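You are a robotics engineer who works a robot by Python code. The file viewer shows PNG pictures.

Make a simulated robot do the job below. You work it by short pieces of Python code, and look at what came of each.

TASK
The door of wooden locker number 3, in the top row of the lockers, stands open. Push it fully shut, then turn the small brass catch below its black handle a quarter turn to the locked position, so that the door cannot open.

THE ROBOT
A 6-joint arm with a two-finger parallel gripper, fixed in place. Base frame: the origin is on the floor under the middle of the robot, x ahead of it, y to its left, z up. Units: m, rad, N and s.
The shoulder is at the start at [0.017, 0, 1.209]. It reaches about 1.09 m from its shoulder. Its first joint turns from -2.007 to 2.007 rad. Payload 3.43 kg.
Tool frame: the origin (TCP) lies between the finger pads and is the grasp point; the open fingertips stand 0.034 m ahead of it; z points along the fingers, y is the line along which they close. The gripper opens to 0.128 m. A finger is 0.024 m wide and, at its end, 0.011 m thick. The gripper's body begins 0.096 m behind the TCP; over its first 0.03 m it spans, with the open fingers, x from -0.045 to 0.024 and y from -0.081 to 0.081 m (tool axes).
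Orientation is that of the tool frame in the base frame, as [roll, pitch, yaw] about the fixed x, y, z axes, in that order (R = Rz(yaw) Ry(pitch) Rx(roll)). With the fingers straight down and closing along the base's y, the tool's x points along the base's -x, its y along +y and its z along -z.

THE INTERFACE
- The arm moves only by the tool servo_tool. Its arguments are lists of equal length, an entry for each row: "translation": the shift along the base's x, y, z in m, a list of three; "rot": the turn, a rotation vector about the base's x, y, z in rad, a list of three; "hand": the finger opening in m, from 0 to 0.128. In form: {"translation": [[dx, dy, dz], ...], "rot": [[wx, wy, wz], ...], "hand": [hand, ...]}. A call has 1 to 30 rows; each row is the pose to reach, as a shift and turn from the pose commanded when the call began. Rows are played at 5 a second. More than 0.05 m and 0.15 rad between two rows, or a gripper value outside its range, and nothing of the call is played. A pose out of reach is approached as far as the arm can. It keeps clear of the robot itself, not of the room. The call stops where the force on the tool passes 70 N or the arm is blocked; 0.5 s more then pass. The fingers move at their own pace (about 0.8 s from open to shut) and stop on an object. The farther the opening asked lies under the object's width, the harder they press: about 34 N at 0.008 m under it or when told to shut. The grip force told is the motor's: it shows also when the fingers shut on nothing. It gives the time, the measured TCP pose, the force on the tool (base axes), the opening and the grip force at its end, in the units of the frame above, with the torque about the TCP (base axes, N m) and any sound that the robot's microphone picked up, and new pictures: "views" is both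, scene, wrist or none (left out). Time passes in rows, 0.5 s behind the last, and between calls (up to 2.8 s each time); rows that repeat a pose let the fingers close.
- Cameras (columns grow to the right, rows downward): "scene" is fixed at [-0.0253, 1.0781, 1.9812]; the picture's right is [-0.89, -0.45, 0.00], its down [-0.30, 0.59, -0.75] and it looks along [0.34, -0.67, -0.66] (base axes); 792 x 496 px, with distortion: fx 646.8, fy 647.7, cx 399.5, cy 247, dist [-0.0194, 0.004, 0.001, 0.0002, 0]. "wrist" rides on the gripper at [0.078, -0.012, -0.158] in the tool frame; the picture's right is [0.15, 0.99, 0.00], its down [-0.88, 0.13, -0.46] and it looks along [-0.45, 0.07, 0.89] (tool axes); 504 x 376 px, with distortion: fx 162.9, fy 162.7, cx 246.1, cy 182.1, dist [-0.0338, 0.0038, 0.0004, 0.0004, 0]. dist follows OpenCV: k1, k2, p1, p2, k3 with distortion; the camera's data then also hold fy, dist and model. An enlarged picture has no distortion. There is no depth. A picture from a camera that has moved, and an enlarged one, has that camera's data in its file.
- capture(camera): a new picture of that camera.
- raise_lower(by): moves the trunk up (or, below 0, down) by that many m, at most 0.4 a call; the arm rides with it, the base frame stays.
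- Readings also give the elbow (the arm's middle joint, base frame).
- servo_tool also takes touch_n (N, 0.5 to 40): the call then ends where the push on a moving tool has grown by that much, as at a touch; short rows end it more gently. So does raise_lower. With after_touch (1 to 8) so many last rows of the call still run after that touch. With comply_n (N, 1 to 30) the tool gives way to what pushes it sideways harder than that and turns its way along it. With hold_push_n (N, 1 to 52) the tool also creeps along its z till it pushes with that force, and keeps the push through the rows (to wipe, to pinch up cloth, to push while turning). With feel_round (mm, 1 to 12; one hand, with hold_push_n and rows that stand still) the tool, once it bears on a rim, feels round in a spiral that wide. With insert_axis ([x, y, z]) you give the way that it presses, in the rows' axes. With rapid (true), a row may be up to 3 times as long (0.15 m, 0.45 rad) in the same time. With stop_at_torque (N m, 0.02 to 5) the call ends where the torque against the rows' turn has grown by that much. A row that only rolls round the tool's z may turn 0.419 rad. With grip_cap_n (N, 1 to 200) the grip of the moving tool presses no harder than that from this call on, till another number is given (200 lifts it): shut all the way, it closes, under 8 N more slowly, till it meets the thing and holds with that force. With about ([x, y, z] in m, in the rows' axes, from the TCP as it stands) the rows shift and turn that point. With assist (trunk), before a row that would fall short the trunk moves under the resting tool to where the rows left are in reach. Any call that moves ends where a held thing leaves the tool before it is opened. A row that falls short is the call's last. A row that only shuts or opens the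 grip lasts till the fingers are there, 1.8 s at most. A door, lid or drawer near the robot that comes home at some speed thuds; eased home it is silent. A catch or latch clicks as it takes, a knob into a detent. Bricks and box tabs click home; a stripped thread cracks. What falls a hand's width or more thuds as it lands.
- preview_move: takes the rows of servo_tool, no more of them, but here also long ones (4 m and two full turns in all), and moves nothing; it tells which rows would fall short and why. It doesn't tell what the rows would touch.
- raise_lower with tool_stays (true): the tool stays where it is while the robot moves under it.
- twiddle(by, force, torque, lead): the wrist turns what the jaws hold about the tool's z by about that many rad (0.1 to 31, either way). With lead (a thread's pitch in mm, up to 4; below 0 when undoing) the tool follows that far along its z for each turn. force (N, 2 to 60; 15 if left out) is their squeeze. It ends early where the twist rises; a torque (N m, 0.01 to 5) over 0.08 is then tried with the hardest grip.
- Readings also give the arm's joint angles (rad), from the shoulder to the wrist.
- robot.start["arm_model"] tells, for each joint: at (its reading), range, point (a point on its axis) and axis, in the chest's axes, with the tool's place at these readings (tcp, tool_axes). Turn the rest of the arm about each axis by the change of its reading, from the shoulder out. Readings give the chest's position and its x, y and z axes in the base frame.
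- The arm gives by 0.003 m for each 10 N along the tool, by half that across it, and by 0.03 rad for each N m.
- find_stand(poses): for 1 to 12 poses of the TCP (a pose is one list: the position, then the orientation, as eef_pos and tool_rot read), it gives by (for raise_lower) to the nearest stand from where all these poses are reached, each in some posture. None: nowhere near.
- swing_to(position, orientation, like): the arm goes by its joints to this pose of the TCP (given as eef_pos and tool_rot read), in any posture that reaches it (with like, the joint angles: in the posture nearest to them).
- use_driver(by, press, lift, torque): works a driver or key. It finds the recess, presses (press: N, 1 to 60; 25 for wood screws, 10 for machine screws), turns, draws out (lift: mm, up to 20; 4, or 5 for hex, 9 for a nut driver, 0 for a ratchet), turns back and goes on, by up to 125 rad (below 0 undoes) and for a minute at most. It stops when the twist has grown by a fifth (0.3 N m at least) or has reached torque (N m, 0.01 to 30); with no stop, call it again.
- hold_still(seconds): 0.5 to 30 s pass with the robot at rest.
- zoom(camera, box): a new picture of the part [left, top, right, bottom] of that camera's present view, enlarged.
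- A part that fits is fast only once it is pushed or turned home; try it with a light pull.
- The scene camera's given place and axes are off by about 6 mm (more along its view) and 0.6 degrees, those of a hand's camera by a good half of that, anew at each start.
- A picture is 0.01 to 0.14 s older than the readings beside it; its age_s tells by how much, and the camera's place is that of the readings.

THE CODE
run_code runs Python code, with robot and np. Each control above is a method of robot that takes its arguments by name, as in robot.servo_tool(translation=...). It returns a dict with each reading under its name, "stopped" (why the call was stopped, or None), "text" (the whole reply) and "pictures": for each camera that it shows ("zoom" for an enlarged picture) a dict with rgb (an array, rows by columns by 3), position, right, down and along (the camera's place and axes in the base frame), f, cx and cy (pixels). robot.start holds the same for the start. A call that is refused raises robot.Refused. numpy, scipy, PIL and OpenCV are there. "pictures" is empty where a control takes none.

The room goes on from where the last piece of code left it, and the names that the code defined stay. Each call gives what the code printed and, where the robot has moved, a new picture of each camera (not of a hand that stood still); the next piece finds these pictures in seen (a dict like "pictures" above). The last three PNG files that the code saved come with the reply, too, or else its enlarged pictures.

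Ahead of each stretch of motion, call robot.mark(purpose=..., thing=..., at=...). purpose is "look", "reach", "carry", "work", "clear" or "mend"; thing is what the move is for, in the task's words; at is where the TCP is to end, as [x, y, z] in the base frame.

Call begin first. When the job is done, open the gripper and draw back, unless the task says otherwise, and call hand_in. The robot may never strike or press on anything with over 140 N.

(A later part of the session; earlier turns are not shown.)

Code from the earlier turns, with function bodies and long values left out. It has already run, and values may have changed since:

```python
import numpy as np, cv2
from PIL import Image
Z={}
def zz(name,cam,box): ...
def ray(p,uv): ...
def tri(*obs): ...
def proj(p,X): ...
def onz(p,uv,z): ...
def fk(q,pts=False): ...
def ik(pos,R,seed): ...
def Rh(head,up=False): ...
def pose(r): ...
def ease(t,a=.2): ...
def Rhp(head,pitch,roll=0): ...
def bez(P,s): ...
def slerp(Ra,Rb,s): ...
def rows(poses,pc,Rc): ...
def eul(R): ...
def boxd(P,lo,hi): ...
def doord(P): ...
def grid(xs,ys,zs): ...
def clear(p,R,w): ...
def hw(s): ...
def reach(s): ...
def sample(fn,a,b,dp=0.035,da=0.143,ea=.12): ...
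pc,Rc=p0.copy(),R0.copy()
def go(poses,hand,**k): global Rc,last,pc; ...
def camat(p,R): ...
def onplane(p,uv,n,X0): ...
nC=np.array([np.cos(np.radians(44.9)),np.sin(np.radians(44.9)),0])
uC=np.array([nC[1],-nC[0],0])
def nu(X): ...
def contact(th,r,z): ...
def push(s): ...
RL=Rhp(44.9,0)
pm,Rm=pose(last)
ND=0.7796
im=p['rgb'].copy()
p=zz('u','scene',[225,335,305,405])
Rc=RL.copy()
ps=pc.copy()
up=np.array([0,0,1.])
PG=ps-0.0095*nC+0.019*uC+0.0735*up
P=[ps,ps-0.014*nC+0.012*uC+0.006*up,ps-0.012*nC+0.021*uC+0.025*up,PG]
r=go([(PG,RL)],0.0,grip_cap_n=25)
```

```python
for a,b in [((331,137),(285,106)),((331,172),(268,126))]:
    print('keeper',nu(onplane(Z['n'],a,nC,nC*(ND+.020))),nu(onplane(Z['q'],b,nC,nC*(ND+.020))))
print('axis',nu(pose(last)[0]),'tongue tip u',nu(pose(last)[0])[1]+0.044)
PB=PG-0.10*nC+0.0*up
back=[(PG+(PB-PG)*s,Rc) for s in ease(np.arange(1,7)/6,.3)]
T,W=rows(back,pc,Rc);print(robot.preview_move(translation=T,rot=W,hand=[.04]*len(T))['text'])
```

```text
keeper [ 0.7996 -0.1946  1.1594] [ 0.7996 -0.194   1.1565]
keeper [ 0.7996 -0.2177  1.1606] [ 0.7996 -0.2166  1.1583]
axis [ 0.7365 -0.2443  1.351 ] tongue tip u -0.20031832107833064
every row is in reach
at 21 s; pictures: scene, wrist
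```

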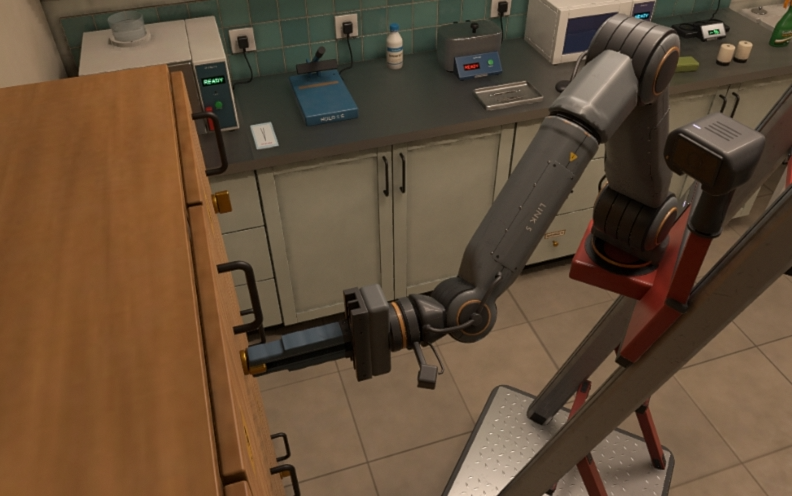

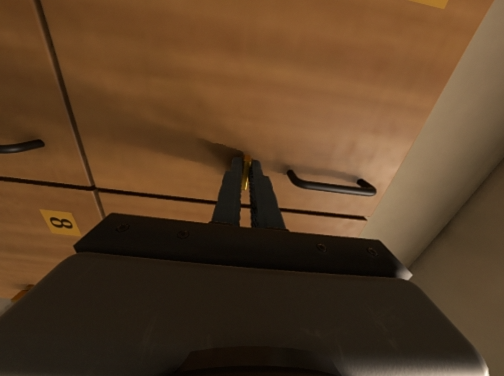

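```python
robot.mark(purpose='clear',thing='small brass catch',at=PB.tolist())
go([(pc.copy(),Rc.copy())]+back,.04)
zz('x','scene',[150,190,330,420]);zz('y','wrist',[190,80,310,170]);
```

```text
time: 23.5
eef_pos: [0.2819, 0.6217, 1.3527]
tool_rot: [1.573, 0.001, 2.35]
ft_force: [0.8, -0.1, -0.5]
moment: [-0.01, 0.0, 0.0]
width: 0.0397
grasp_force: 0.0
joint angles: [-1.377, 0.194, 0.0, 2.14, -2.361, 0.927, -2.107]
elbow: [0.0394, 0.1157, 1.6136]
joints allow a turn about the tool's z of: [5.061, -0.873]
trunk travel left (down, up): [-0.724, 0.066]
chest position: [0.0163, 0.0015, 1.2092]
chest axes: [[1.0, 0.0, 0.0], [0.0, 1.0, -0.0001], [0.0, 0.0001, 1.0]]
aim [0.2799 0.6202 1.3541] rot err [-0.0023  0.0009 -0.0045]
x 1398.5 741.8 123.5 (498, 792, 3)
y 666.3 235.7 425.8 (376, 504, 3)
at 23 s; pictures: scene, wrist, x.png, y.png
```

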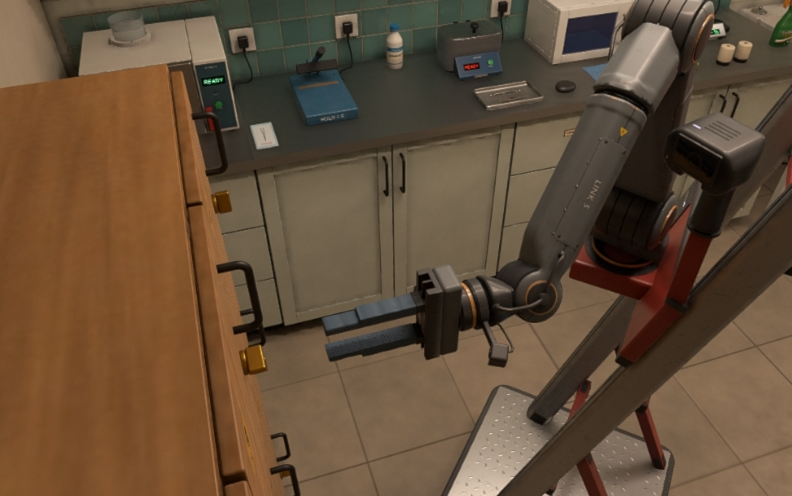

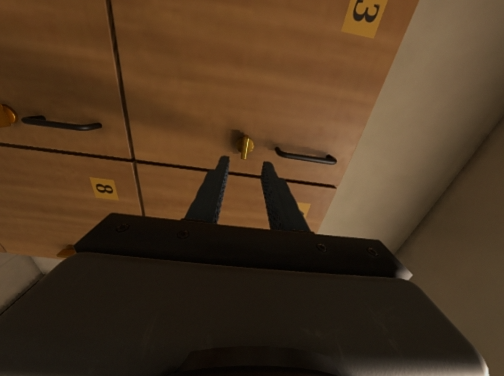

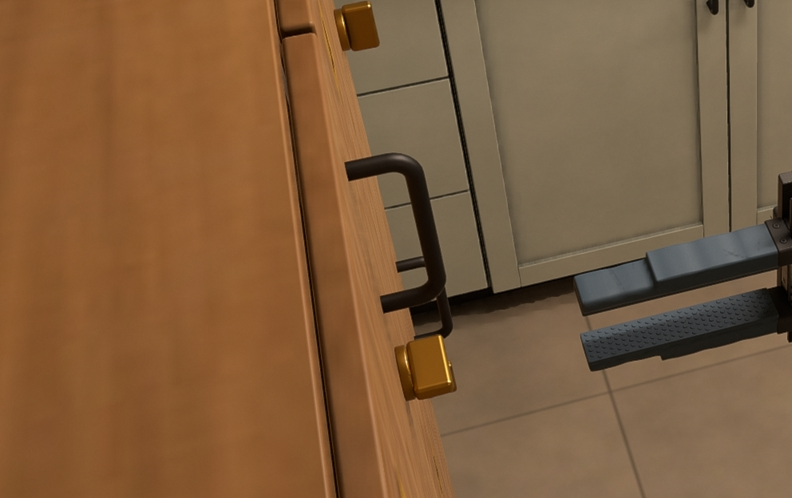

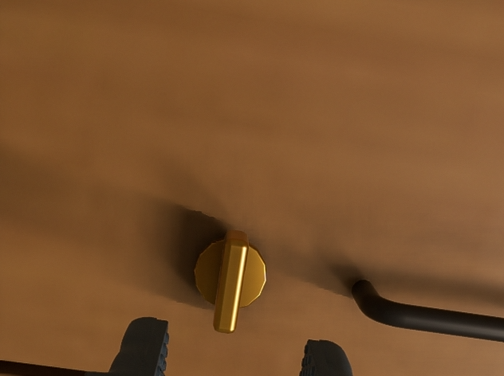

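```python
a=nu(onplane(Z['y'],(238,247),nC,nC*(ND-.027)));b=nu(onplane(Z['y'],(224,330),nC,nC*(ND-.027)))
print(a,b,'deg from level',np.degrees(np.arctan2(b[2]-a[2],b[1]-a[1])))
```

```text
[ 0.7526 -0.2612  1.3494] [ 0.7526 -0.2258  1.3487] deg from level -1.026073116003033
at 23 s; pictures: none, as the robot has not moved
```

Request:
hand_in()

```text
Handed in.
```

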